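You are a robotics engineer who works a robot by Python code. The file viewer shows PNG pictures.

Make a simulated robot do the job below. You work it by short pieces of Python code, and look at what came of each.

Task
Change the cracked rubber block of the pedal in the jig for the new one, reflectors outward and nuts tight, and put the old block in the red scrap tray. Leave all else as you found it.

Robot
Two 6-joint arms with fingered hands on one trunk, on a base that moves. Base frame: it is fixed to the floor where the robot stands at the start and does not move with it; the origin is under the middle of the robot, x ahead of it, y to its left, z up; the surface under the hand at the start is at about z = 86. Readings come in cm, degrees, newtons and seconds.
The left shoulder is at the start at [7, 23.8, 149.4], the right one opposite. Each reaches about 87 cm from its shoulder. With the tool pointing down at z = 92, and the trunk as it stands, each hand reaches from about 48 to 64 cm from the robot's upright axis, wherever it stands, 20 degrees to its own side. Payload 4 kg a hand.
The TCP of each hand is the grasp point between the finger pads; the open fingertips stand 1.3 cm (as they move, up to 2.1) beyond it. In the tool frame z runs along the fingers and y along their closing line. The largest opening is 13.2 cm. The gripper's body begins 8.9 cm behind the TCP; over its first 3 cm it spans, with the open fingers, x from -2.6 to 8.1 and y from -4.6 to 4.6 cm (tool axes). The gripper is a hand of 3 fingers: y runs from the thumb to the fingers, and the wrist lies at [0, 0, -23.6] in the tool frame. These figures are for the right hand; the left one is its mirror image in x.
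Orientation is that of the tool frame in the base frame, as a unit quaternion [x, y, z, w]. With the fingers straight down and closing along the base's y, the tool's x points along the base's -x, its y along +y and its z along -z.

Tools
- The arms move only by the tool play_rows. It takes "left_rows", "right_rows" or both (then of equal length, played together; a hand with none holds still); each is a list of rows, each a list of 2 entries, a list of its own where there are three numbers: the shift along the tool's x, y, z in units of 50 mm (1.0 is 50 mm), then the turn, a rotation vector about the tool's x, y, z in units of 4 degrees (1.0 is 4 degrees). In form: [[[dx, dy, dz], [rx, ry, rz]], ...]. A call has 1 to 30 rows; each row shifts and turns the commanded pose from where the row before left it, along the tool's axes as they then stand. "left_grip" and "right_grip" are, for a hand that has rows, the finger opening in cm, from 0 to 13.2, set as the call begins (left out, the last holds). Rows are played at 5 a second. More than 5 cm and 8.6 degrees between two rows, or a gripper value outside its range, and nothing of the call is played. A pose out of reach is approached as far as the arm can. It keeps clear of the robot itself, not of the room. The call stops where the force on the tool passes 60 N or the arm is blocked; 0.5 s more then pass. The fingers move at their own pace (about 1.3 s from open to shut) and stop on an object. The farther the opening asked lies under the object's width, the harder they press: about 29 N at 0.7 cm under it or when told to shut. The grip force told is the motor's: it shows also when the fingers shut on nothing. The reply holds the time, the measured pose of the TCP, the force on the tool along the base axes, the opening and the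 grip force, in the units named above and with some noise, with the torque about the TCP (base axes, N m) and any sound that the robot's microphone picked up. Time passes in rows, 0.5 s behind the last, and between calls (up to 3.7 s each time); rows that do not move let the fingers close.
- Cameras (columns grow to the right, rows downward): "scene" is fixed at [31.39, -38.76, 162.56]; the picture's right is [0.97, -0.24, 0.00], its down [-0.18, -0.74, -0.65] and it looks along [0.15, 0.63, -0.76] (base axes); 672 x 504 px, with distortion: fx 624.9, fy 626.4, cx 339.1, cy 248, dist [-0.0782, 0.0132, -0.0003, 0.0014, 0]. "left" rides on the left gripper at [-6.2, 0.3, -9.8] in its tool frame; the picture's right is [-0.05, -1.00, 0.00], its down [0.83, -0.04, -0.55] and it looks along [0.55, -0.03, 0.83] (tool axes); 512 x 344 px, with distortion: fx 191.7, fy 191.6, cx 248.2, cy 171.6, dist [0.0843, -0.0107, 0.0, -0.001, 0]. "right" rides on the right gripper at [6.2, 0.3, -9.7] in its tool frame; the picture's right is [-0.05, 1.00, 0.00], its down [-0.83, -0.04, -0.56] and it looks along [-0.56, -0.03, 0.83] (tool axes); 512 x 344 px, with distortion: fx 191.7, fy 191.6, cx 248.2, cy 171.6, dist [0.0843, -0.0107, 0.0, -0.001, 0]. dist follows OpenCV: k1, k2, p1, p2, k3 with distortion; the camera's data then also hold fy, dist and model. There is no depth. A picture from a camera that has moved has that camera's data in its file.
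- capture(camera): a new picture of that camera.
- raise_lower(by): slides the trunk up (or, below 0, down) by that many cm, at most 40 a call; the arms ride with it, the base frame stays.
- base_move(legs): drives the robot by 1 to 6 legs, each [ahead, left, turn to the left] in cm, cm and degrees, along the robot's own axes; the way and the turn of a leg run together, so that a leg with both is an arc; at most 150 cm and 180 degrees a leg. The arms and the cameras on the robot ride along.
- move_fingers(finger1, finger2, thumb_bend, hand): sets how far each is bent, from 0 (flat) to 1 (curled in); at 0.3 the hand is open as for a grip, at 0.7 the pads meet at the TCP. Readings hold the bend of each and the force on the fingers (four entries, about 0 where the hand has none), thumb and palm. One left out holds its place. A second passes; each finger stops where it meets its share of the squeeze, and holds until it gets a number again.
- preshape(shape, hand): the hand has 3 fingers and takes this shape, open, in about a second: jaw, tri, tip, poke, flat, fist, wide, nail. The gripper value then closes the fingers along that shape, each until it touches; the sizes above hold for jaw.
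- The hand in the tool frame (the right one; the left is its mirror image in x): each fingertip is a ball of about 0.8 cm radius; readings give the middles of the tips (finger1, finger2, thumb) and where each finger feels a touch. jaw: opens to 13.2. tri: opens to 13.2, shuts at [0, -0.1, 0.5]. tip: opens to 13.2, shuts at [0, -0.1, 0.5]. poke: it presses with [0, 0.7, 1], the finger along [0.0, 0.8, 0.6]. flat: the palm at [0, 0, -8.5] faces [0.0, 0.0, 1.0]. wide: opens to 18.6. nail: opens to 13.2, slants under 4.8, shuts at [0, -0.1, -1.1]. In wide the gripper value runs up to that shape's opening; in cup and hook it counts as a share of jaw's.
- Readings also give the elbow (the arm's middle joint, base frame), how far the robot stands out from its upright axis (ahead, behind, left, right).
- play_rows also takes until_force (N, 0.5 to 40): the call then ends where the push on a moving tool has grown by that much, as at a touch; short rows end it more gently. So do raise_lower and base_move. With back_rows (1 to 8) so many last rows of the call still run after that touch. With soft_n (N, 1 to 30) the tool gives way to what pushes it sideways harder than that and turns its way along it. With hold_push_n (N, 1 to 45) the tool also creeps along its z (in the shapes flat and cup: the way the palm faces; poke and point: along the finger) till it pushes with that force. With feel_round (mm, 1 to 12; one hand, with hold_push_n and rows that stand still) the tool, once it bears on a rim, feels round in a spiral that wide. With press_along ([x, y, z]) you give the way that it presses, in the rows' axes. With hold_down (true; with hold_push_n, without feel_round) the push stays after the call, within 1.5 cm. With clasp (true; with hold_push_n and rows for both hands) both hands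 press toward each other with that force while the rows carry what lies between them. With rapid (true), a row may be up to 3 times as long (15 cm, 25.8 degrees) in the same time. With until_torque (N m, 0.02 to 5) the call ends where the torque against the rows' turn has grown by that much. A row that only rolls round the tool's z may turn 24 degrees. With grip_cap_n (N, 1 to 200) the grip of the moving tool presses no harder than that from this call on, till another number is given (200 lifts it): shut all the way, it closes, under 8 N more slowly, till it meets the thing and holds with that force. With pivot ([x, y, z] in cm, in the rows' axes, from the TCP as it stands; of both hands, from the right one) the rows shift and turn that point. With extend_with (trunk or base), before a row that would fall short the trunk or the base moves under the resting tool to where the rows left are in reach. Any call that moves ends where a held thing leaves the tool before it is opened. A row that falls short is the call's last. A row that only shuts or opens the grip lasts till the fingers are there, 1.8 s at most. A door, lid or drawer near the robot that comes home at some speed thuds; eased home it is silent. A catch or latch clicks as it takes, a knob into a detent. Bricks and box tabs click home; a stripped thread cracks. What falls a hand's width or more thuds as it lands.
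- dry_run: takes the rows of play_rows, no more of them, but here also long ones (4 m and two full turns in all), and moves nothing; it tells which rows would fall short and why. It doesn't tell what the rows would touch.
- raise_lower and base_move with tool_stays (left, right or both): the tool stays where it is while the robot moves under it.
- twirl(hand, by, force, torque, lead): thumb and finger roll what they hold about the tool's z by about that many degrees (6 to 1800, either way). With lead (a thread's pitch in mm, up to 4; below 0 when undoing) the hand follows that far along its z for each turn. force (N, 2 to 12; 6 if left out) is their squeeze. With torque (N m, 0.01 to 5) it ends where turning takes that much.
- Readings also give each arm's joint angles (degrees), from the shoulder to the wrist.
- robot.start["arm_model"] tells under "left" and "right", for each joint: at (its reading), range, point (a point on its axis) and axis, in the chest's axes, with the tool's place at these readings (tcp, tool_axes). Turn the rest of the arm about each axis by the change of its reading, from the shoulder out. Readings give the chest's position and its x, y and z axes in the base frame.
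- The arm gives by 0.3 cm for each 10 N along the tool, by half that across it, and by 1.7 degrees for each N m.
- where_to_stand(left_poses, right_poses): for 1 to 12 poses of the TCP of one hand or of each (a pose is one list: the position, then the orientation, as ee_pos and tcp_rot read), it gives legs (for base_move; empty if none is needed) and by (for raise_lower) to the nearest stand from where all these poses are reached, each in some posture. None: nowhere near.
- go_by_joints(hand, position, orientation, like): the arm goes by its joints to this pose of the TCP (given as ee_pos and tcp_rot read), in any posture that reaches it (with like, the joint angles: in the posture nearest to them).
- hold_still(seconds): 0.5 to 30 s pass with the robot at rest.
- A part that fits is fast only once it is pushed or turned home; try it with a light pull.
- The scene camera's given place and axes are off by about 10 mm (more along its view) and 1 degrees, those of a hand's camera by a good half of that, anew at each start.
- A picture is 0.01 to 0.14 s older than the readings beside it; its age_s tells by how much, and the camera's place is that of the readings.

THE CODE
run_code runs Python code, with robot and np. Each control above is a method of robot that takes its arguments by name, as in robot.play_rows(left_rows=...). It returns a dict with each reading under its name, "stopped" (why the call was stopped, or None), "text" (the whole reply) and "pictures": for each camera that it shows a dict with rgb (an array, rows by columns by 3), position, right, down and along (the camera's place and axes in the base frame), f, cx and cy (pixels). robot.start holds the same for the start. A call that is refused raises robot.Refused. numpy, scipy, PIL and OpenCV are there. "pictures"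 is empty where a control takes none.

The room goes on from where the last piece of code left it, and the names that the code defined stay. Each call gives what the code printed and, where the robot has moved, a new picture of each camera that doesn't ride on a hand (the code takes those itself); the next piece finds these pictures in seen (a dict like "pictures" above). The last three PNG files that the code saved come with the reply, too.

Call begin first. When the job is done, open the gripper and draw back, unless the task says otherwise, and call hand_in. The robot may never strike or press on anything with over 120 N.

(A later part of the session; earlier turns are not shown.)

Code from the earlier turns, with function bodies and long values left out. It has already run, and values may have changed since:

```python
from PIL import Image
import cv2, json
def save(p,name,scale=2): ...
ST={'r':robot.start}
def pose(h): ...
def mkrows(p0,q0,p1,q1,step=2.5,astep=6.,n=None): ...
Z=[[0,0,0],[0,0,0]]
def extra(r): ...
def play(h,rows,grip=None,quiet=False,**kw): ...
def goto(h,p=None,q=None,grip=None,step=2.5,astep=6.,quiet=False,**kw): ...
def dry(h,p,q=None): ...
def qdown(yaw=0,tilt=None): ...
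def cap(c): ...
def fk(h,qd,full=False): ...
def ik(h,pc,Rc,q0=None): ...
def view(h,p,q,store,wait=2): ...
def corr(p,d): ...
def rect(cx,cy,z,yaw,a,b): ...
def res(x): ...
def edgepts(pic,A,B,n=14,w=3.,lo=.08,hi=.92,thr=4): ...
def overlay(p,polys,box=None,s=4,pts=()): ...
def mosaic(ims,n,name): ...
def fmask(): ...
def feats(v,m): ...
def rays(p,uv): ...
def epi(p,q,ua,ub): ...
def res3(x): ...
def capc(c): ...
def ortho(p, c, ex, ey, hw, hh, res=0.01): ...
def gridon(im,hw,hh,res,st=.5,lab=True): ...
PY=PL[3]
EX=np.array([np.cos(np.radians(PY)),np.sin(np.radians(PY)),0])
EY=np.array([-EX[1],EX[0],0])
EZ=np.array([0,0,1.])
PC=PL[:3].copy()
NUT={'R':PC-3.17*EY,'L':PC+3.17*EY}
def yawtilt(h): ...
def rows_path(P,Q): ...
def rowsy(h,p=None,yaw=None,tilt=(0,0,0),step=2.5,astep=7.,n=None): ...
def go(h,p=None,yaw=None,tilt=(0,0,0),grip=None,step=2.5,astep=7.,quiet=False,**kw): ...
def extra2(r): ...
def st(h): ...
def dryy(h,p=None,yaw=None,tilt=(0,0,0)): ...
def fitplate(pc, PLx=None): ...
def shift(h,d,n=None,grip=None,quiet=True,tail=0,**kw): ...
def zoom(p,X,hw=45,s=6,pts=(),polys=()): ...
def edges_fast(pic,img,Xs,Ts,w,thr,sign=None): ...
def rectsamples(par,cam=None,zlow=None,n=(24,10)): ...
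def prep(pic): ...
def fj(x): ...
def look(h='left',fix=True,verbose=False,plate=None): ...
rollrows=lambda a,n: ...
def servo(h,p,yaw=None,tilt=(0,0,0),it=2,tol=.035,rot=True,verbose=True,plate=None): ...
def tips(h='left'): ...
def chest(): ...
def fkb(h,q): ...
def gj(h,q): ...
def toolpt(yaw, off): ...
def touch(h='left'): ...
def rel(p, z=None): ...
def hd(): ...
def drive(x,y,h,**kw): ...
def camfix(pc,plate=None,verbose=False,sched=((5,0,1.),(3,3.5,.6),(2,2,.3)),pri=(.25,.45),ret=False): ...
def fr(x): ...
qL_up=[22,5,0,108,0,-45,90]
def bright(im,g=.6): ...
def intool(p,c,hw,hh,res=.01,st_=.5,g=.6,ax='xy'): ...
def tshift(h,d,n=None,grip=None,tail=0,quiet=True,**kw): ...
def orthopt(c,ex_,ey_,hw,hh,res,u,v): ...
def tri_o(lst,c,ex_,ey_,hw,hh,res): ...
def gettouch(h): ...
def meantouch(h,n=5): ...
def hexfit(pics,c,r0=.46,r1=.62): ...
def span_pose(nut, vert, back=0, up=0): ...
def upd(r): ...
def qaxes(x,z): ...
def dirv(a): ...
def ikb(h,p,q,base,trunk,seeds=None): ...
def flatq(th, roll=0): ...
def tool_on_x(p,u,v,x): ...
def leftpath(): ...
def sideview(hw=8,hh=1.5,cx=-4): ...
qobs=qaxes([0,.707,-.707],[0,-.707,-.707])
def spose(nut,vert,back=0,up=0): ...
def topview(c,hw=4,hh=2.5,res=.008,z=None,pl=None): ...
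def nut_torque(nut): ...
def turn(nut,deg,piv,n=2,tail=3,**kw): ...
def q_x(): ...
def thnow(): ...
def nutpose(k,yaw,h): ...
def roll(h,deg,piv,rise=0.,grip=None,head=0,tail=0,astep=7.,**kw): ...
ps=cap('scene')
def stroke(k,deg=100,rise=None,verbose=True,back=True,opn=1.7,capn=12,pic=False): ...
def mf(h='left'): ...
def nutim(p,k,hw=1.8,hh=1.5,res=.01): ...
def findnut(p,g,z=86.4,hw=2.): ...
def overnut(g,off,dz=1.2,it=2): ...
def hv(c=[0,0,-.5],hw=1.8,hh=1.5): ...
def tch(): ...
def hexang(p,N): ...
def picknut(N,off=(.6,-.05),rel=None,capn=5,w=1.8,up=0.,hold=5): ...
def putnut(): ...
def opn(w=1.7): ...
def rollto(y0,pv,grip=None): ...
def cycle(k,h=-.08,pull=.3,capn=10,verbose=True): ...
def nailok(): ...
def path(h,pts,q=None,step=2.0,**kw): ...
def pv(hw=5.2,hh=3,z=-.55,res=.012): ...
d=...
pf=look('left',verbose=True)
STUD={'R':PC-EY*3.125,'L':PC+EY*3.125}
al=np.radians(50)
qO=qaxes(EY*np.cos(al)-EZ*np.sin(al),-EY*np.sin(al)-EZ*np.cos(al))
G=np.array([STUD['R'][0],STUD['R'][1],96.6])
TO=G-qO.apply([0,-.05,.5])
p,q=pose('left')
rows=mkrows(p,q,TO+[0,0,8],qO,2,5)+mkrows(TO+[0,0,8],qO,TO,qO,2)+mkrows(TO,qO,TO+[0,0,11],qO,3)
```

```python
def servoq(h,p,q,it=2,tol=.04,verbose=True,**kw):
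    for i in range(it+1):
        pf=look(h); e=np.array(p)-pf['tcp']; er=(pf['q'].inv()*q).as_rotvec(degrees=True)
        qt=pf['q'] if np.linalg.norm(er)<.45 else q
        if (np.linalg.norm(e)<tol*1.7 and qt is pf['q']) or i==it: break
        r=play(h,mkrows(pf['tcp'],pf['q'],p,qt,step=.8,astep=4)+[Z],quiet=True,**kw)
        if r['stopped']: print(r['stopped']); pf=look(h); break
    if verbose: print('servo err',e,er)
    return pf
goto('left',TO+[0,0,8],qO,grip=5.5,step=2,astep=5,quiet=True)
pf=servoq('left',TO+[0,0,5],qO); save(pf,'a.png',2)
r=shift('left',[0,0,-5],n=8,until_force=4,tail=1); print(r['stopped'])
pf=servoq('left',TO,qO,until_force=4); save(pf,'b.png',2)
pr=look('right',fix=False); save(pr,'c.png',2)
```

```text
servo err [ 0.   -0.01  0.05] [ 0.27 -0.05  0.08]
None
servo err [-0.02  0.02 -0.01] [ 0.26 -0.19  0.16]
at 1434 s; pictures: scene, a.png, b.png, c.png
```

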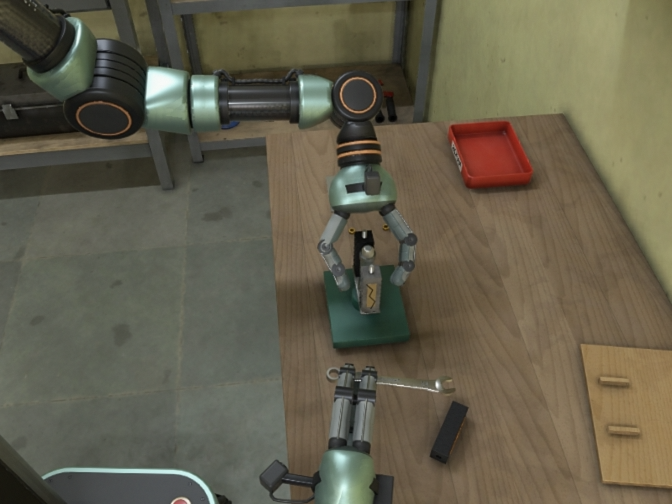

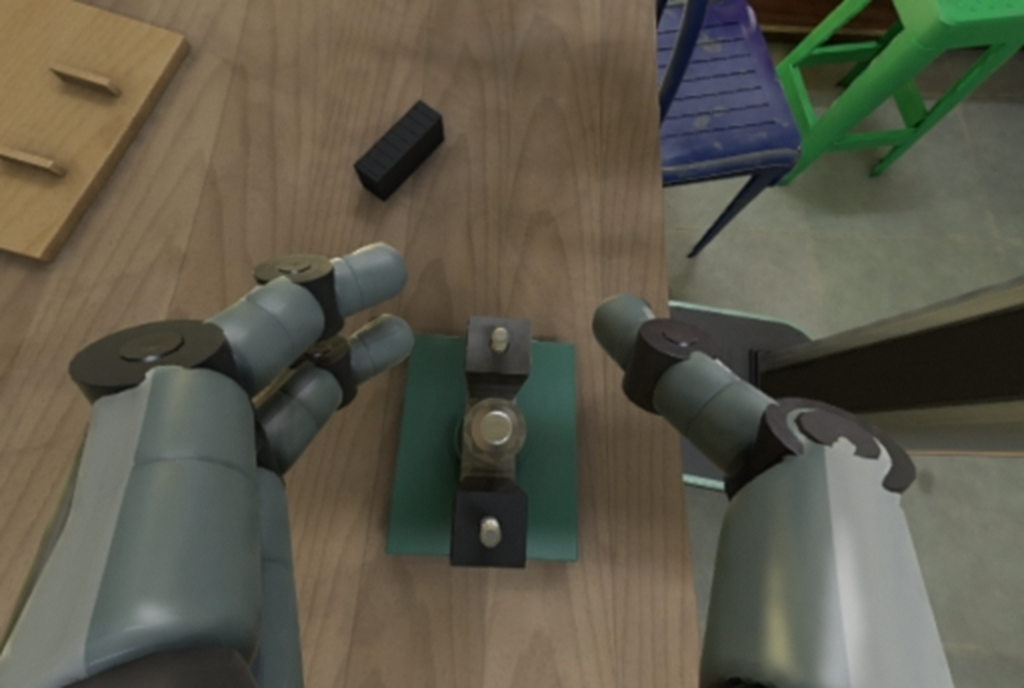

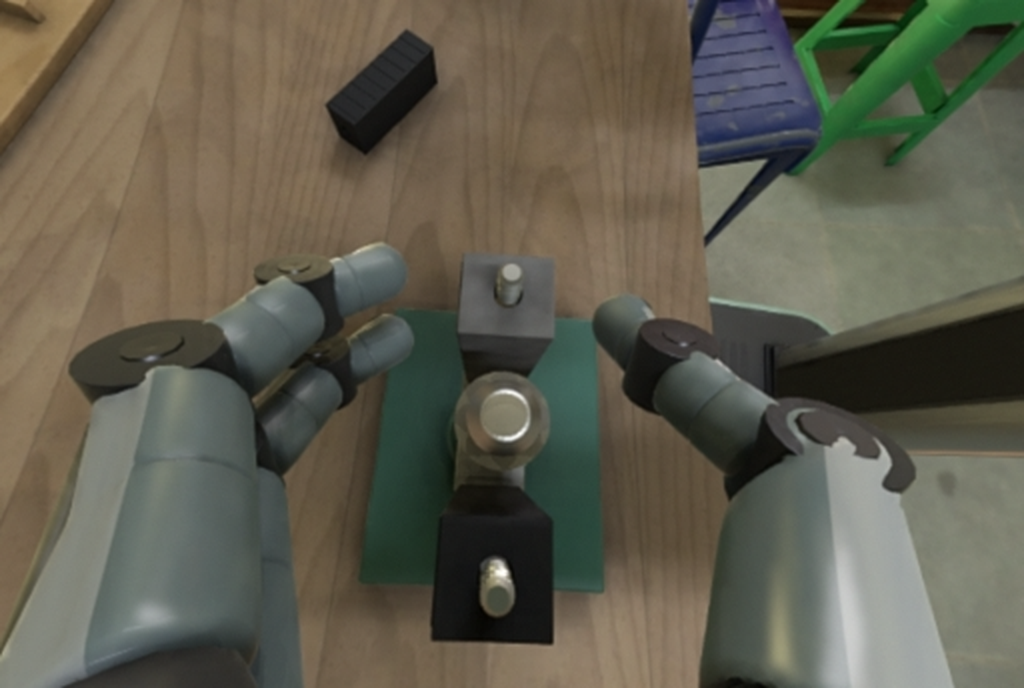

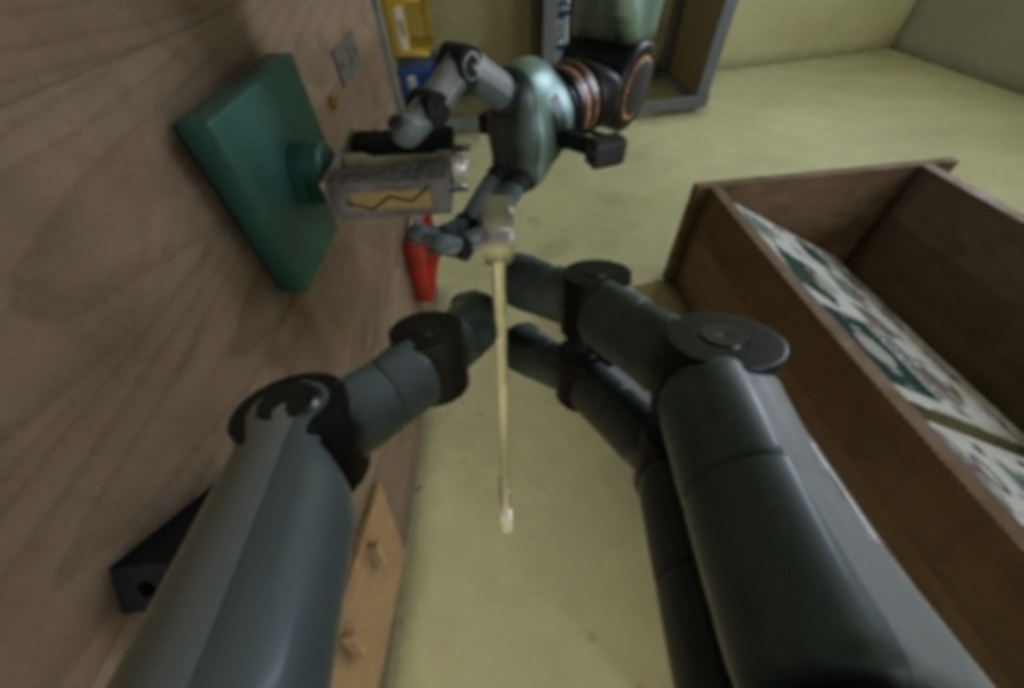

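```python
r=play('left',[Z]*8,0,quiet=True,grip_cap_n=14); tch(); tips()
pf=look('left'); ims=[pf['rgb'][80:280,150:350]]
r=shift('left',[0,0,2],n=5,until_force=12,tail=2); tch()
pf=look('left'); ims+=[pf['rgb'][80:280,150:350]]; print(pf['tcp']-TO)
mosaic([cv2.resize(i,None,fx=3,fy=3,interpolation=cv2.INTER_CUBIC) for i in ims],2,'a.png')
```

```text
t 1437 w 2.02 ff [ 5.9  6.4 12.6] touch [[-1.21, 1.14, 0.47], [1.15, 1.23, 0.52], [-0.05, -1.24, 0.33]] F [-0.14 -0.14 -0.07] z 97.02 
   tips [[-1.16, 1.72, 0.47], [1.25, 1.71, 0.54], [0.01, -1.94, 0.38]] ff [5.9, 6.4, 0.0, 0.0, 12.6, 0.1] w 2.02 g 13.6 F [-0.14, -0.14, -0.07] T [0.0, 0.01, -0.03]
   t 1439 w 2.02 ff [ 6.3  6.4 12.6] touch [[-1.29, 1.14, 0.53], [1.1, 1.15, 0.48], [0.0, -1.21, 0.31]] F [0.05 0.46 0.01] z 99.07 
[-0.04  0.01  2.1 ]
at 1439 s; pictures: scene, a.png
```

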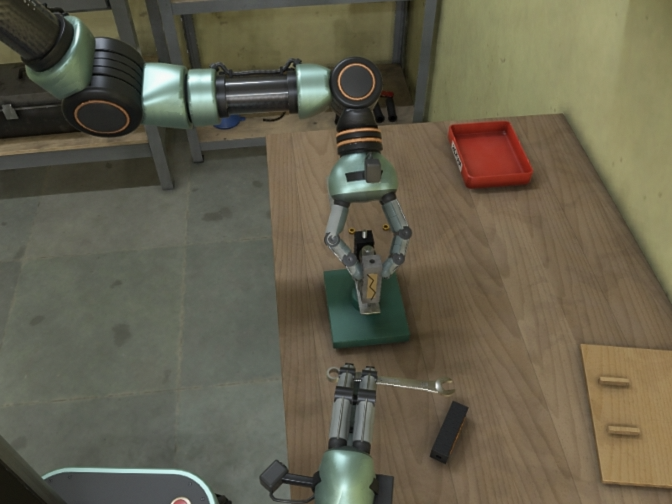

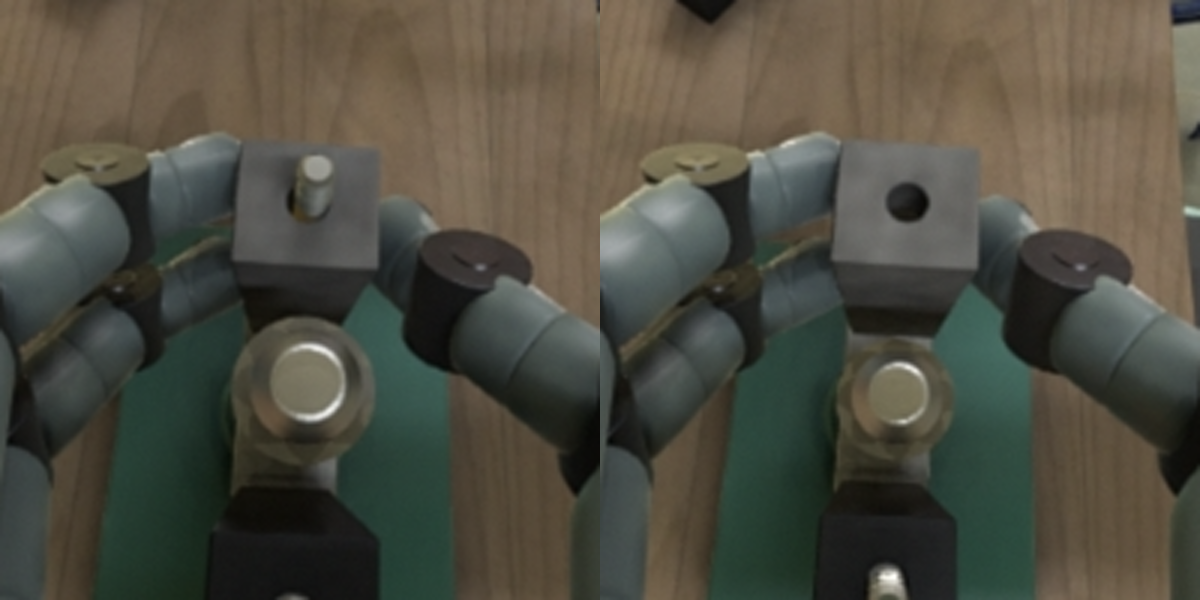

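```python
def qtilt(dirdeg,tilt):
    # tool x horizontal part along dirdeg; tool z leans toward dirdeg by tilt
    d=np.r_[np.cos(np.radians(dirdeg)),np.sin(np.radians(dirdeg)),0]; t=np.radians(tilt)
    return qaxes(d*np.cos(t)+EZ*np.sin(t),d*np.sin(t)-EZ*np.cos(t))
p,q=pose('left'); p1=p+[0,0,8.5]
for T,dd,tl in [((58,40,89),60,28),((57,42,89),40,28),((58,38,89),30,28),((59,37,89),10,28),((52,48,89),60,28),((50,49,89),10,28)]:
    T=np.array(T,float); qT=qtilt(dd,tl); p2=np.array([52,30,106.])
    rows=mkrows(p,q,p1,q,5)+mkrows(p1,q,p2,q,6)+mkrows(p2,q,T+[0,0,8],qT,5,10)+mkrows(T+[0,0,8],qT,T-[0,0,1],qT,3)
    print(T,dd,len(rows),robot.dry_run(left_rows=rows)['text'].split('\n')[0][:200])
```

```text
[58. 40. 89.] 60 18 every row is in reach
[57. 42. 89.] 40 18 every row is in reach
[58. 38. 89.] 30 19 every row is in reach
[59. 37. 89.] 10 20 every row is in reach
[52. 48. 89.] 60 18 every row is in reach
[50. 49. 89.] 10 20 every row is in reach
at 1439 s; pictures: scene
```

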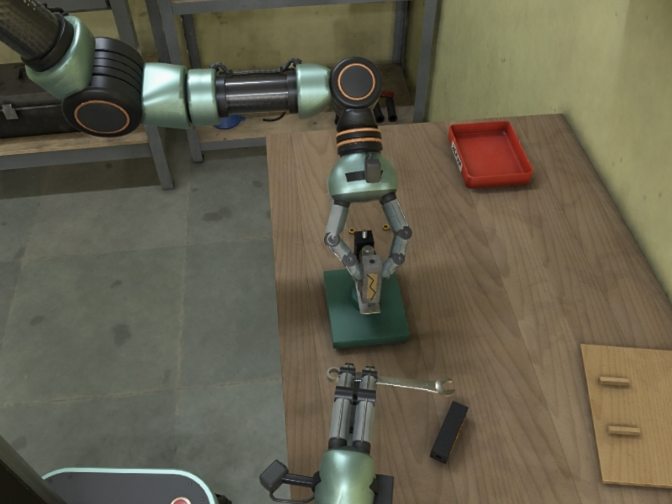

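```python
r=shift('left',[0,0,8.3],n=9,until_force=10,tail=1); tch()
if not r['stopped']:
    T=np.array([58,40,89.3]); qT=qtilt(60,33); p,q=pose('left'); p2=np.array([52,29,106.])
    rows=mkrows(p,q,p2,q,2.5)+mkrows(p2,q,T+[0,0,6],qT,2.5,6)+mkrows(T+[0,0,6],qT,T,qT,1.5)
    print(len(rows)); r=play('left',rows[:30],quiet=True); tch()
    if not r['stopped']:
        if len(rows)>30: r=play('left',rows[30:],quiet=True)
        r=shift('left',[0,0,-2.2],n=14,until_force=2.5); tch()
        pl=look('left',fix=False); save(pl,'a.png',2)
```

```text
t 1442 w 2.02 ff [ 6.2  6.4 12.5] touch [[-1.22, 1.17, 0.56], [1.08, 1.23, 0.48], [0.04, -1.17, 0.35]] F [0.2 0.2 0.3] z 107.48 
28
   t 1449 w 2.03 ff [ 6.   6.7 12.8] touch [[-1.2, 1.19, 0.55], [1.16, 1.25, 0.55], [0.01, -1.18, 0.42]] F [ 0.7  0.1 -0.5] z 89.14 
   t 1452 w 2.06 ff [ 6.6  7.  13.6] touch [[-1.17, 1.16, 0.44], [1.14, 1.06, 0.46], [0.03, -1.15, 0.32]] F [0.1 0.5 0. ] z 88.04 stopped in row 10 (left hand): the force on the tool changed by as much as was asked; the commanded pose now lies on the row's line, as far along as the tool got
at 1452 s; pictures: scene, a.png
```

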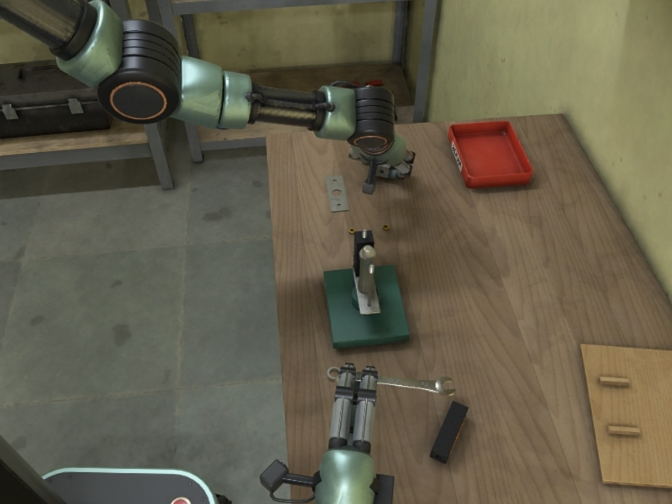

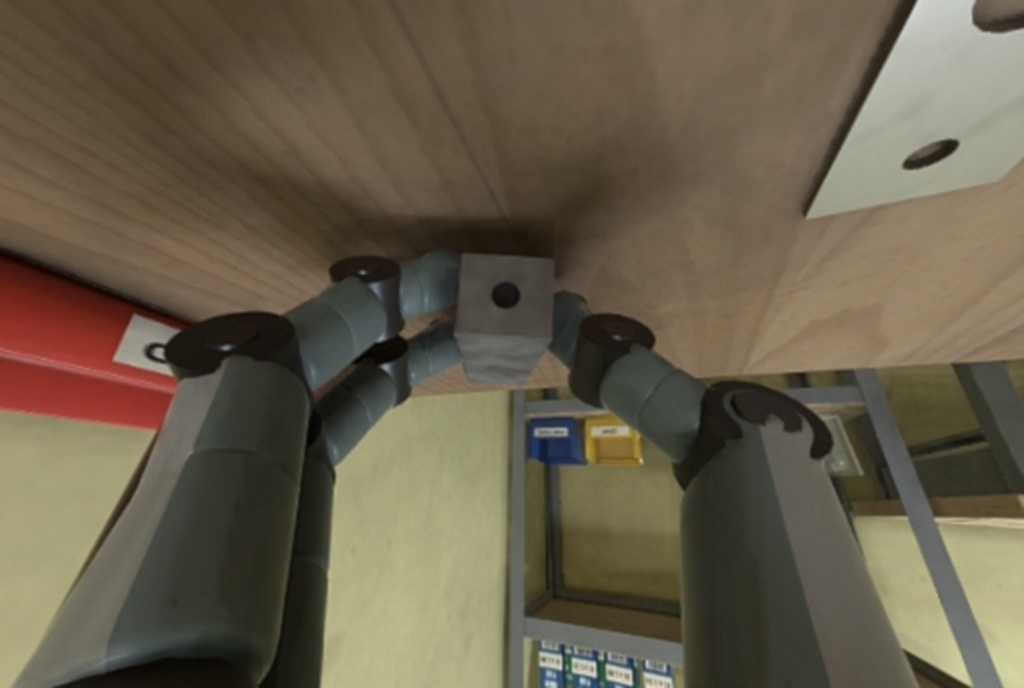

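```python
opn(4.5); shift('left',[0,0,6],n=4); 
go('left',[54,33,106],-90,quiet=False)
pl=look('left',fix=False); save(pl,'a.png',2)
print(qL_up,qobs)
print(ST['r']['text'])
```

```text
left t 1457.6 pos [54.01, 33.04, 105.96] yaw -89.8 tilt [-0.2 -0.4] F [0.1, 1.2, -0.3] T [-0.01, 0.01, 0.01] w 4.48 g 0.1 
[22, 5, 0, 108, 0, -45, 90] Rotation.from_matrix(array([[-0.  ,  1.  ,  0.  ],
                            [ 0.71,  0.  , -0.71],
                            [-0.71, -0.  , -0.71]]))
time_s: 1457.6
left_ee_pos: [54.01, 33.04, 105.96]
left_tcp_rot: [0.706, 0.708, 0.001, 0.004]
left_contact_force: [0.1, 1.2, -0.3]
left_wrist_torque: [-0.01, 0.01, 0.01]
left_width: 4.48
left_grip_force: 0.1
left_shape: jaw
left_bend: [0.56, 0.57, 0.56]
left_finger forces: [0.1, 0.0, 0.2, 0.0, 0.0, 0.1]
left_fingertips: [[-1.25, 3.07, 0.48], [1.24, 2.97, 0.5], [0.04, -3.1, 0.42]]
left_joint angles: [29.6, 27.9, 0.0, 77.4, 25.6, -107.7, 6.9]
left_elbow: [22.93, 35.4, 122.83]
right_ee_pos: [41.08, -7.67, 101.95]
right_tcp_rot: [0.125, 0.698, 0.695, 0.122]
right_contact_force: [-0.1, 0.7, -1.0]
right_wrist_torque: [0.0, 0.06, -0.01]
right_width: 0.01
right_grip_force: 16.1
right_shape: jaw
right_bend: [0.7, 0.7, 0.7]
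right_finger forces: [8.9, 8.1, 0.1, 0.0, 17.4, 0.0]
right_fingertips: [[1.28, 0.75, 0.48], [-1.19, 0.67, 0.51], [0.03, -0.69, 0.35]]
right_touch: [[1.24, 0.15, 0.55], [-1.1, 0.22, 0.5], [-0.02, -0.06, 0.39]]
right_joint angles: [17.2, -1.1, 0.0, 52.3, 91.6, -82.5, -110.6]
right_elbow: [4.72, -23.76, 115.88]
left joints allow a turn about the tool's z of: [170.0, -160.0]
trunk travel left (down, up): [-90.2, 3.8]
robot x, y, heading: [-8.98, 2.9, -12.8]
stands out: [61.4, 26.1, 47.5, 29.2]
chest position: [-8.47, 3.01, 145.75]
chest axes: [[0.9747, -0.2234, -0.0026], [0.2234, 0.9747, -0.0009], [0.0028, 0.0002, 1.0]]
at 1458 s; pictures: scene, a.png
```

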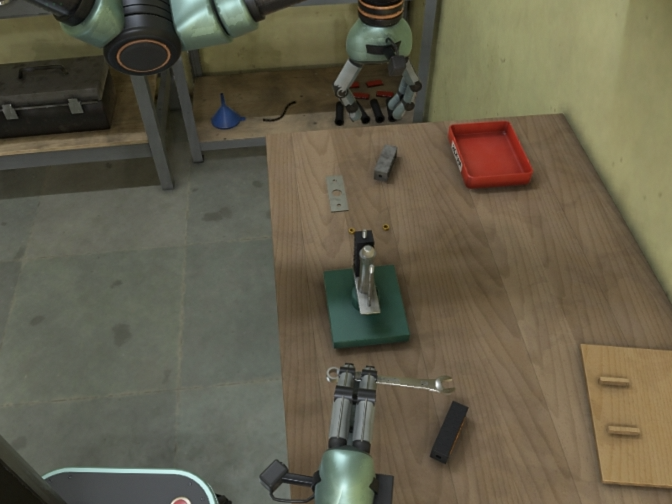

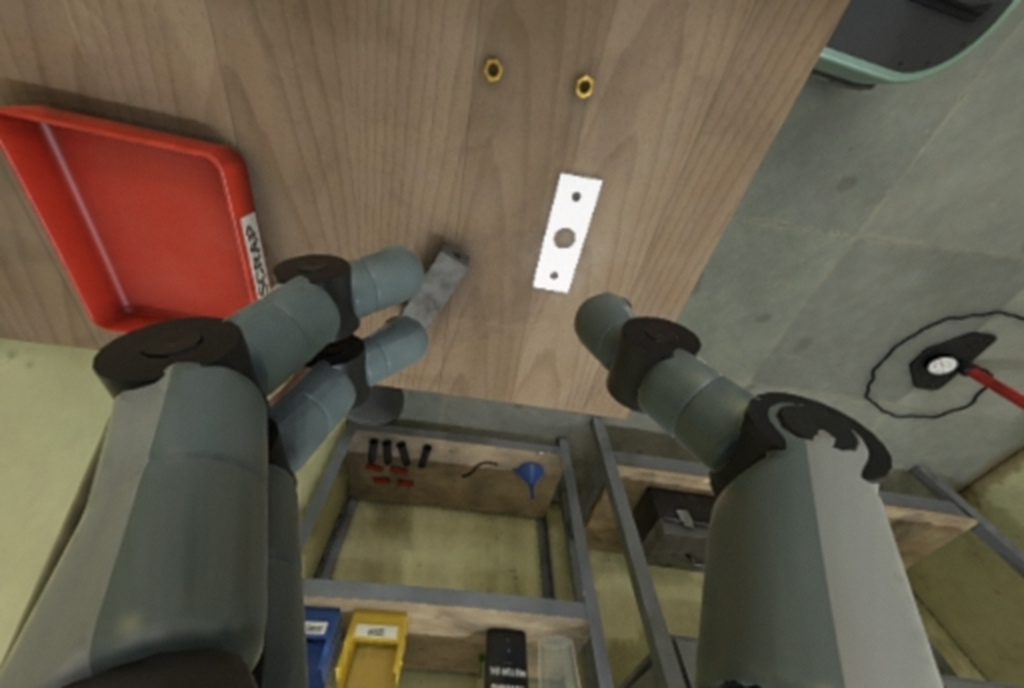

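```python
am=robot.start['arm_model']['left']; print([j['range'] for j in am['joints']] if 'joints' in am else am)
ps=cap('scene'); psc=capc('scene')
NB=np.array([53.1,-9.9,87.17]); dL=np.r_[np.cos(np.radians(50.5)),np.sin(np.radians(50.5)),0]
Image.fromarray(gridon(bright(ortho(psc,[53.1,-9.9,88.35],dL,np.cross(EZ,dL),6,3,.015),.6),6,3,.015,st=1)).save('a.png')
Pg=NB+dL*1.85+[0,0,.55]
qA=qaxes(-EZ,EX); qB=qaxes(EZ,EX); S=STUD['R'].copy()
seeds=[[15,5,0,80,a,b,c] for a in (-90,0,90,180,-170) for b in (-70,70) for c in (-90,90)]
for base,tr in [((-5,0,-25),-8),((-3,-2,-22),-8),((-5,2,-30),-8),((-8,0,-25),-14)]:
    print(base,tr,'pickA',ikb('left',Pg,qdown(50.5),base,tr,seeds),'pickB',ikb('left',Pg,qdown(-129.5),base,tr,seeds))
for base,tr in [((-5,0,-25),-8),((-12,0,-25),-8),((-15,2,-20),-10),((-20,0,-15),-20),((-20,0,-15),0)]:
    for nm,qq in (('A',qA),('B',qB)):
        print(base,tr,nm,ikb('left',[S[0]-.5,S[1],104],qq,base,tr,seeds))
```

```text
{'at': [26.58, 11.18, 0.0, 88.26, 11.01, -114.77, 89.62], 'range': [[-66.0, 170.0], [-23.0, 147.0], [0.0, 0.0], [2.0, 144.0], [-164.0, 164.0], [-115.0, 115.0], [-172.0, 172.0]], 'point': [[6.57, 16.71, 0.07], [6.57, 23.69, 0.07], [10.81, 25.56, -8.35], [23.39, 29.92, -26.66], [33.78, 30.56, -25.05], [53.21, 30.68, -15.97], [53.24, 30.68, -21.47]], 'axis': [[0.0, -1.0, -0.0005], [0.893, -0.0002, 0.45], [0.0, 0.0, 0.0], [0.0872, -0.9809, -0.1736], [-0.906, -0.0057, -0.4232], [0.0065, -1.0, -0.0006], [-0.0047, -0.0006, 1.0]], 'slides': [False, False, False, False, False, False, False], 'tcp': [53.32, 30.69, -39.6], 'tool_axes': [[-1.0, 0.0001, -0.0047], [0.0001, 1.0, 0.0006], [0.0047, 0.0006, -1.0]]}
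Traceback (most recent call last):
  File "code150", line 2, in <module>
    ps=cap('scene'); psc=capc('scene')
                         ~~~~^^^^^^^^^
  File "code15", line 5, in capc
    def capc(c): return corr(cap(c),DC[c])
                                    ~~^^^
KeyError: 'scene'
at 1458 s; pictures: none, as the robot has not moved
```

```python
NB=np.array([53.1,-9.9,87.17]); dL=np.r_[np.cos(np.radians(50.5)),np.sin(np.radians(50.5)),0]
Image.fromarray(gridon(bright(ortho(ps,[53.1,-9.9,88.35],dL,np.cross(EZ,dL),6,3,.015),.6),6,3,.015,st=1)).save('a.png')
Pg=NB+dL*1.85+[0,0,.55]
qA=qaxes(-EZ,EX); qB=qaxes(EZ,EX); S=STUD['R'].copy()
seeds=[[15,5,0,80,a,b,c] for a in (-90,0,90) for b in (-70,70) for c in (-100,100)]
for base,tr in [((-5,0,-25),-8),((-3,-2,-22),-8),((-5,2,-30),-8),((-8,0,-25),-14)]:
    print(base,tr,'pickA',ikb('left',Pg,qdown(50.5),base,tr,seeds),'pickB',ikb('left',Pg,qdown(-129.5),base,tr,seeds))
for base,tr in [((-5,0,-25),-8),((-12,0,-25),-8),((-15,2,-20),-10),((-20,0,-15),-20),((-20,0,-15),0)]:
    for nm,qq in (('A',qA),('B',qB)):
        print(base,tr,nm,ikb('left',[S[0]-.5,S[1],104],qq,base,tr,seeds))
```

```text
(-5, 0, -25) -8 pickA [array([ 32.,  -7.,   0.,  55.,  -6., -87., 170.])] pickB [array([ 32.,  -7.,   0.,  55.,  -6., -87., -10.])]
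(-3, -2, -22) -8 pickA [array([ 28., -10.,   0.,  61.,  -8., -89., 167.])] pickB [array([ 28., -10.,   0.,  61.,  -8., -89., -13.])]
(-5, 2, -30) -8 pickA [] pickB [array([ 29.,  -4.,   0.,  59.,  -3., -89.,  -8.])]
(-8, 0, -25) -14 pickA [array([ 37.,  -6.,   0.,  57.,  -5., -94., 169.])] pickB [array([ 37.,  -6.,   0.,  57.,  -5., -94., -11.])]
(-5, 0, -25) -8 A [array([ -36.,   -4.,    0.,  113., -128.,  -21., -143.]), array([-36.,  -4.,   0., 113.,  52.,  21.,  37.])]
(-5, 0, -25) -8 B [array([ -36.,   -4.,    0.,  113., -128.,  -21.,   37.]), array([ -36.,   -4.,    0.,  113.,   52.,   21., -143.])]
(-12, 0, -25) -8 A [array([ -25.,    3.,    0.,  107., -107.,  -21., -159.]), array([-25.,   3.,   0., 107.,  73.,  21.,  21.])]
(-12, 0, -25) -8 B [array([ -25.,    3.,    0.,  107., -107.,  -21.,   21.]), array([ -25.,    3.,    0.,  107.,   73.,   21., -159.])]
(-15, 2, -20) -10 A [array([ -15.,   -4.,    0.,  104., -102.,  -13., -172.]), array([-15.,  -4.,   0., 104.,  80.,  13.,   7.])]
(-15, 2, -20) -10 B [array([ -15.,   -4.,    0.,  104., -100.,  -13.,    7.]), array([ -15.,   -4.,    0.,  103.,   78.,   13., -172.])]
(-20, 0, -15) -20 A [array([ -4.,  -4.,   0., 111., -27., -19., 112.]), array([ -4.,  -4.,   0., 111., 153.,  19., -68.])]
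(-20, 0, -15) -20 B [array([ -4.,  -4.,   0., 111., -27., -19., -68.]), array([ -4.,  -4.,   0., 111., 153.,  19., 112.])]
(-20, 0, -15) 0 A [array([   1.,   -2.,    0.,   70., -156.,  -22., -115.]), array([ 1., -2.,  0., 69., 24., 22., 65.])]
(-20, 0, -15) 0 B [array([   1.,   -2.,    0.,   70., -156.,  -22.,   65.]), array([   1.,   -2.,    0.,   69.,   24.,   22., -115.])]
at 1458 s; pictures: a.png
```

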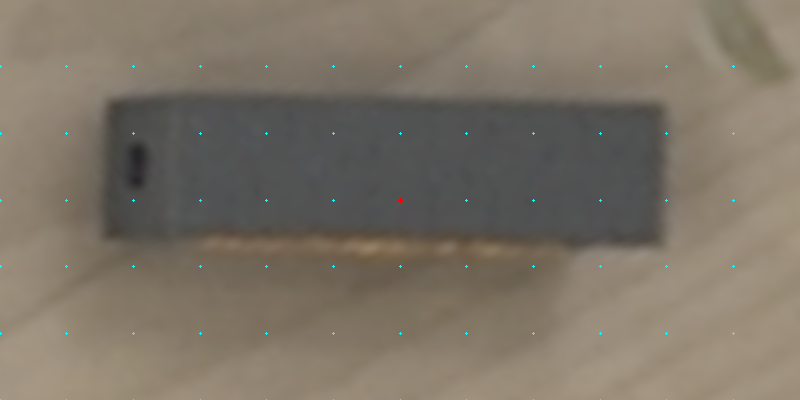

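```python
seeds=[[15,5,0,80,a,b,c] for a in (-90,0) for b in (-70,) for c in (-100,0,100)]
Pg=NB-dL*1.85+[0,0,.55]
for base,tr in [((-9,2.9,-30),-12),((-7,2,-28),-10),((-6,0,-25),-10),((-5,0,-25),-8)]:
    for tl in (0,15):
        print(base,tr,tl,'pickB',ikb('left',Pg,qtilt(50.5,tl),base,tr,seeds),ikb('left',Pg+[0,0,18],qtilt(50.5,tl),base,tr,seeds))
def qins(tl,phi=PY-90):
    d=np.r_[np.cos(np.radians(phi)),np.sin(np.radians(phi)),0]; t=np.radians(tl)
    return qaxes(-d*np.sin(t)-EZ*np.cos(t),d*np.cos(t)-EZ*np.sin(t))
for base,tr in [((-9,2.9,-12.8),-8),((-7,2,-28),-10),((-9,10,-10),-8),((-9,8,-20),-10)]:
    for tl in (0,15):
        print(base,tr,tl,[ikb('left',[S[0],S[1]+.5,z],qins(tl),base,tr,seeds) for z in (96.6,106)])
```

```text
(-9, 2.9, -30) -12 0 pickB [array([ 37.,  -6.,   0.,  54.,  -5., -91.,  -6.])] []
(-9, 2.9, -30) -12 15 pickB [array([ 36., -13.,   0.,  52., -25., -89.,  -1.])] [array([  42.,  -16.,    0.,   75.,  -30., -115.,  -12.])]
(-7, 2, -28) -10 0 pickB [array([ 34.,  -9.,   0.,  55.,  -7., -89.,  -7.])] []
(-7, 2, -28) -10 15 pickB [array([ 33., -15.,   0.,  53., -28., -86.,  -2.])] [array([  38.,  -19.,    0.,   78.,  -33., -113.,  -14.])]
(-6, 0, -25) -10 0 pickB [array([ 32., -11.,   0.,  58.,  -9., -90.,  -9.])] []
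(-6, 0, -25) -10 15 pickB [array([ 30., -17.,   0.,  56., -30., -87.,  -4.])] [array([  35.,  -23.,    0.,   80.,  -36., -113.,  -17.])]
(-5, 0, -25) -8 0 pickB [array([ 30., -11.,   0.,  56., -10., -87.,  -8.])] []
(-5, 0, -25) -8 15 pickB [array([ 29., -18.,   0.,  54., -30., -84.,  -3.])] []
(-9, 2.9, -12.8) -8 0 [[], [array([ 23.,  20.,   0.,  54., -72.,  95., 169.]), array([ 23.,  20.,   0.,  54., 108., -95., -11.])]]
(-9, 2.9, -12.8) -8 15 [[array([ 26.,  18.,   0.,  44.,  91., -92., -20.]), array([ 26.,  18.,   0.,  44., -89.,  92., 160.])], [array([ 20.,  23.,   0.,  69.,  96., -91.,   0.])]]
(-7, 2, -28) -10 0 [[array([  4.,  34.,   0.,  52., -52.,  91., 153.]), array([  4.,  34.,   0.,  52., 128., -91., -27.])], [array([ -8.,  46.,   0.,  77., -39.,  78., 163.]), array([ -8.,  46.,   0.,  77., 141., -78., -17.])]]
(-7, 2, -28) -10 15 [[array([ -4.,  40.,   0.,  71., 121., -77., -16.])], [array([-13.,  55.,   0.,  89., 135., -67.,  -8.])]]
(-9, 10, -10) -8 0 [[], [array([ 27.,  10.,   0.,  53., -82.,  92., 170.]), array([ 26.,  10.,   0.,  53.,  98., -92., -10.])]]
(-9, 10, -10) -8 15 [[array([ 30.,   8.,   0.,  41.,  82., -88., -18.]), array([ 30.,   8.,   0.,  41., -98.,  88., 162.])], [array([ 24.,  10.,   0.,  68.,  84., -90.,   2.])]]
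(-9, 8, -20) -10 0 [[array([ 22.,  20.,   0.,  40., -71.,  93., 155.]), array([ 22.,  20.,   0.,  40., 109., -93., -25.])], [array([ 13.,  25.,   0.,  69., 115., -85.,  -6.])]]
(-9, 8, -20) -10 15 [[array([ 15.,  22.,   0.,  62.,  98., -84., -10.]), array([ 15.,  22.,   0.,  62., -82.,  84., 170.])], [array([ 12.,  28.,   0.,  81., 102., -82.,   7.])]]
at 1458 s; pictures: none, as the robot has not moved
```

```python
shift('right',[0,0,7],n=5); print(pose('right')[0])
r=drive(-7,2,-28)
print(pose('left')[0],pose('right')[0])
dryy('left',[54,-4,103],-129.5)
```

```text
[ 41.06  -7.8  109.03]
base [-6.75, 2.24, -28.2] None [61.4, 27.1, 47.5, 29.3]
[ 61.65  14.47 105.93] [ 38.36 -21.49 109.05]
every row is in reach
at 1462 s; pictures: scene
```

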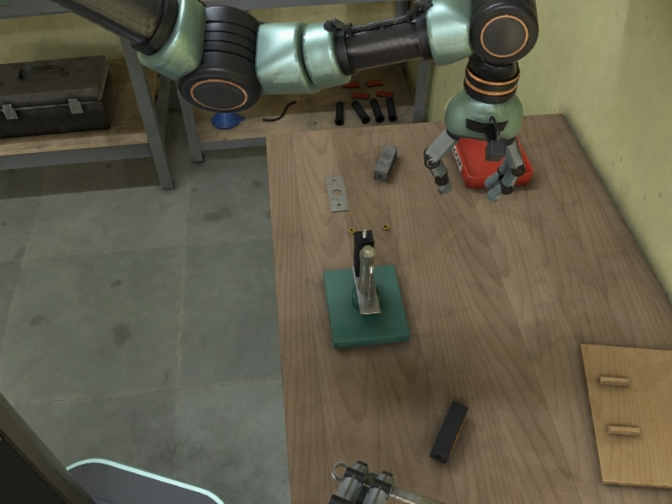

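```python
go('left',[58,2,104.5],-120,quiet=True); go('left',[52.5,-10,102.5],-129.5,grip=5)
r=upd(robot.raise_lower(by=-6.3)); print(r['chest position'],pose('left')[0],pose('right')[0],r['right_width'],r['right_grip_force'])
go('left',[52.0,-11.3,93.5],-129.5)
pl=look('left',fix=False); save(pl,'a.png',2)
nL=np.cross(EZ,dL)
Image.fromarray(gridon(bright(ortho(pl,[53.1,-9.9,88.35],dL,nL,5,2.5,.01),.5),5,2.5,.01,st=1)).save('b.png'); print(pl['tcp'])
```

```text
left t 1466.0 pos [52.66, -10.14, 102.47] yaw -129.3 tilt [0. 0.] F [0.3, 0.0, 0.0] T [0.02, 0.0, -0.02] w 5.04 g 0.0 
[-6.58, 1.83, 139.39] [52.68 -9.99 96.17] [ 38.41 -21.67 102.8 ] 0.01 16.4
left t 1468.2 pos [52.02, -11.23, 93.59] yaw -129.3 tilt [0.1 0. ] F [0.0, -0.1, 0.0] T [-0.01, 0.0, 0.04] w 5.04 g 0.1 
[ 52.15 -11.49  93.43]
at 1468 s; pictures: scene, a.png, b.png
```

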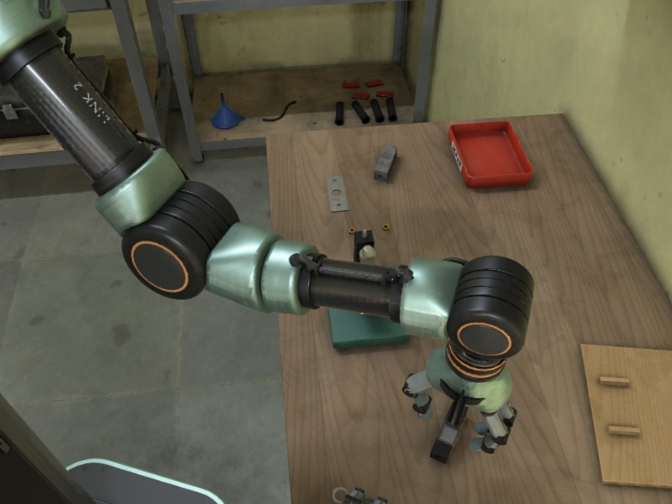

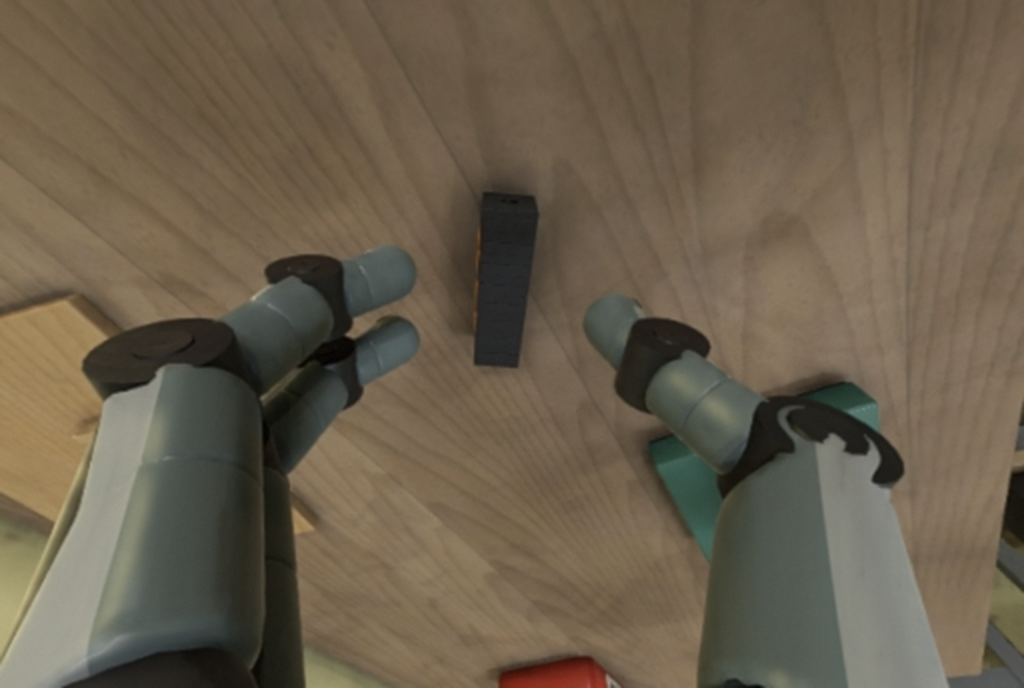

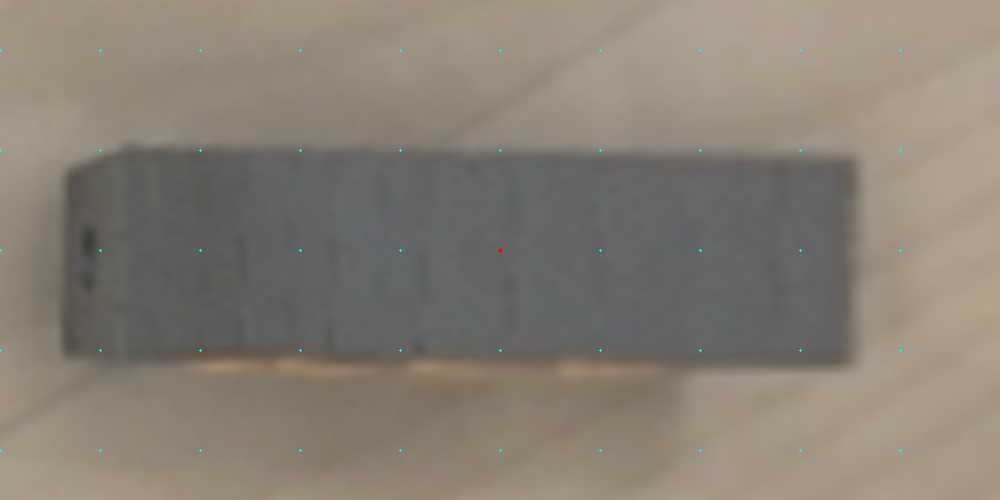

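```python
a=np.radians(49.9); dL=np.r_[np.cos(a),np.sin(a),0]; nL=np.cross(EZ,dL)
NB=np.array([53.1,-9.9,87.17])-.1*dL-.08*nL
qP=qtilt(49.9,0); Pg=NB-dL*1.22+[0,0,.5]
play('left',mkrows(pl['tcp'],pl['q'],Pg+[0,0,2.5],qP,1.5)+[Z],4.0,quiet=True)
pl=look('left',fix=False); im0=intool(pl,[1.25,0,pl['tcp'][2]-88.35],4.6,2.5,.012,st_=1)
r=play('left',mkrows(pl['tcp'],pl['q'],Pg,qP,.5)+[Z],quiet=True,until_force=4); print(r['stopped'])
pl=look('left',fix=False); print(pl['tcp']-Pg); im1=intool(pl,[1.25,0,pl['tcp'][2]-88.35],4.6,2.5,.012,st_=1)
r=play('left',[Z]*8,0,quiet=True,grip_cap_n=14); tch(); tips()
pl=look('left',fix=False); im2=intool(pl,[1.25,0,-.67],4.6,2.5,.012,st_=1)
r=shift('left',[0,0,2],n=3,tail=2); tch()
pl=look('left',fix=False); im3=intool(pl,[1.25,0,-.67],4.6,2.5,.012,st_=1)
mosaic([im0,im1,im2,im3],2,'a.png')
```

```text
None
[ 0.13 -0.13 -0.04]
   t 1474 w 1.79 ff [ 6.3  5.9 12.3] touch [[-1.26, 1.0, 0.52], [1.18, 1.01, 0.5], [0.0, -1.23, 0.4]] F [-0.03 -0.09 -0.01] z 87.62 
   tips [[-1.19, 1.62, 0.49], [1.16, 1.58, 0.49], [0.08, -1.75, 0.49]] ff [6.3, 5.9, 0.0, 0.1, 12.3, 0.0] w 1.79 g 14.1 F [-0.03, -0.09, -0.01] T [0.01, 0.0, 0.01]
   t 1475 w 1.79 ff [ 6.4  6.  12.3] touch [[-1.16, 1.08, 0.47], [1.13, 0.97, 0.52], [-0.04, -1.22, 0.35]] F [-0.11  0.14 -0.58] z 89.77
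at 1475 s; pictures: scene, a.png
```

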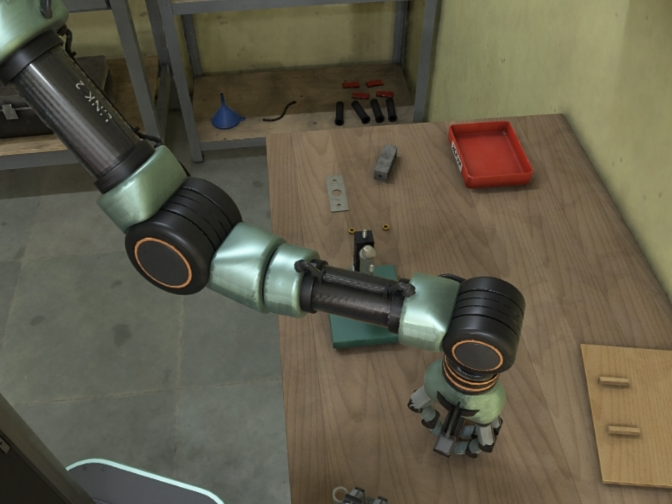

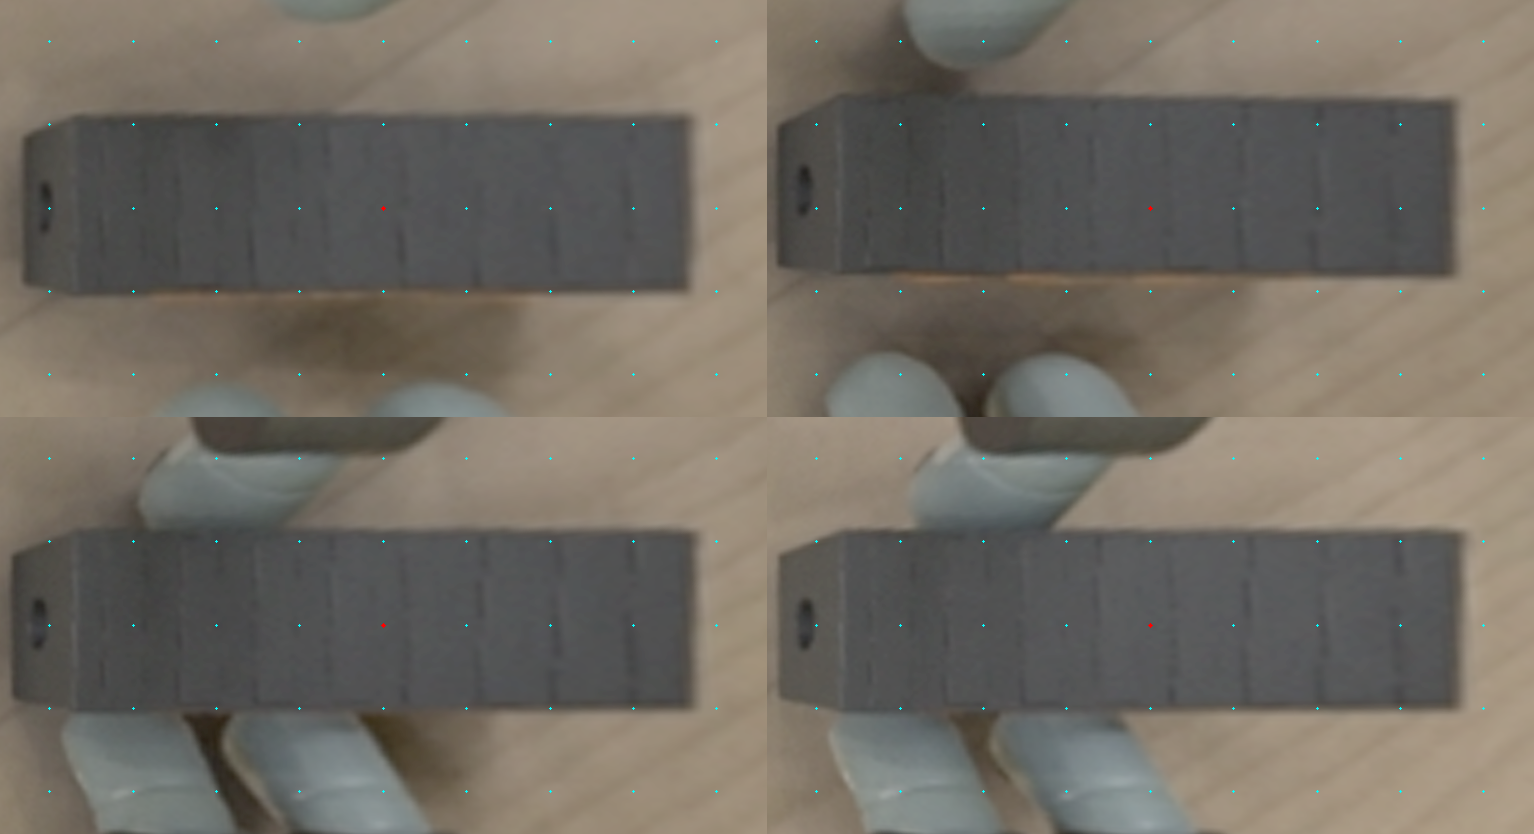

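```python
BB=np.array([4.98,-.07,.5])  # bottom hole centre in the tool frame
qI=qins(0); TIPZ=99.65
def Pins(zb): return np.array([S[0],S[1],zb])-qI.apply(BB)
p,q=pose('left')
W=[(p,q),(np.array([51,-9,95.]),qtilt(PY+90,0)),(np.array([48,-5,103.]),qtilt(PY+90,-45)),(np.array([46.5,1,108.]),qI),(Pins(102.5),qI)]
segs=[mkrows(a[0],a[1],b[0],b[1],2.,5.) for a,b in zip(W[:-1],W[1:])]; print([len(s) for s in segs])
rr=sum([mkrows(a[0],a[1],b[0],b[1],4.,10.) for a,b in zip(W[:-1],W[1:])],[])+mkrows(Pins(102.5),qI,Pins(91.05),qI,2.)
d=robot.dry_run(left_rows=rr)['text'].split('\n')[0]; print(len(rr),d)
if 'every row' in d:
    for s in (segs[0]+segs[1],segs[2]+segs[3]+[Z]*2):
        r=play('left',s,quiet=True); tch(); print(r['left_ee_pos'],r['left_joint angles'],r['chest position'])
        if r['stopped'] or 'out of reach' in r['text']: print(r['text']); break
    pf=look('left',verbose=True); save(pf,'a.png',2); print(pf['tcp']-Pins(102.5),(pf['q'].inv()*qI).as_rotvec(degrees=True))
    pr=look('right',fix=False); save(pr,'b.png',2)
```

```text
[7, 9, 10, 5]
23 every row is in reach
   t 1480 w 1.78 ff [ 6.2  6.  12.1] touch [[-1.14, 1.14, 0.49], [0.98, 1.0, 0.5], [0.02, -1.14, 0.39]] F [-0.2  0.5 -0.7] z 102.88 
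[48.06, -4.9, 102.88] [9.9, 23.9, 0.0, 102.3, 64.4, -87.5, 33.9] [-6.58, 1.98, 139.35]
   t 1483 w 1.78 ff [ 6.2  6.  12.2] touch [[-1.23, 1.07, 0.51], [1.11, 1.03, 0.52], [0.03, -1.15, 0.4]] F [ 0.25  0.27 -0.07] z 107.39 
[47.48, 9.24, 107.39] [-10.2, 49.0, 0.0, 81.1, 144.5, -75.7, -16.1] [-6.59, 2.06, 139.38]
camfix [ 0.02  0.12 -0.02 -0.16  0.02  0.  ] jig 46 / 47 plate 0 / 0
[ 0.16 -0.02 -0.15] [-0.35 -0.38  0.42]
at 1483 s; pictures: scene, a.png, b.png
```

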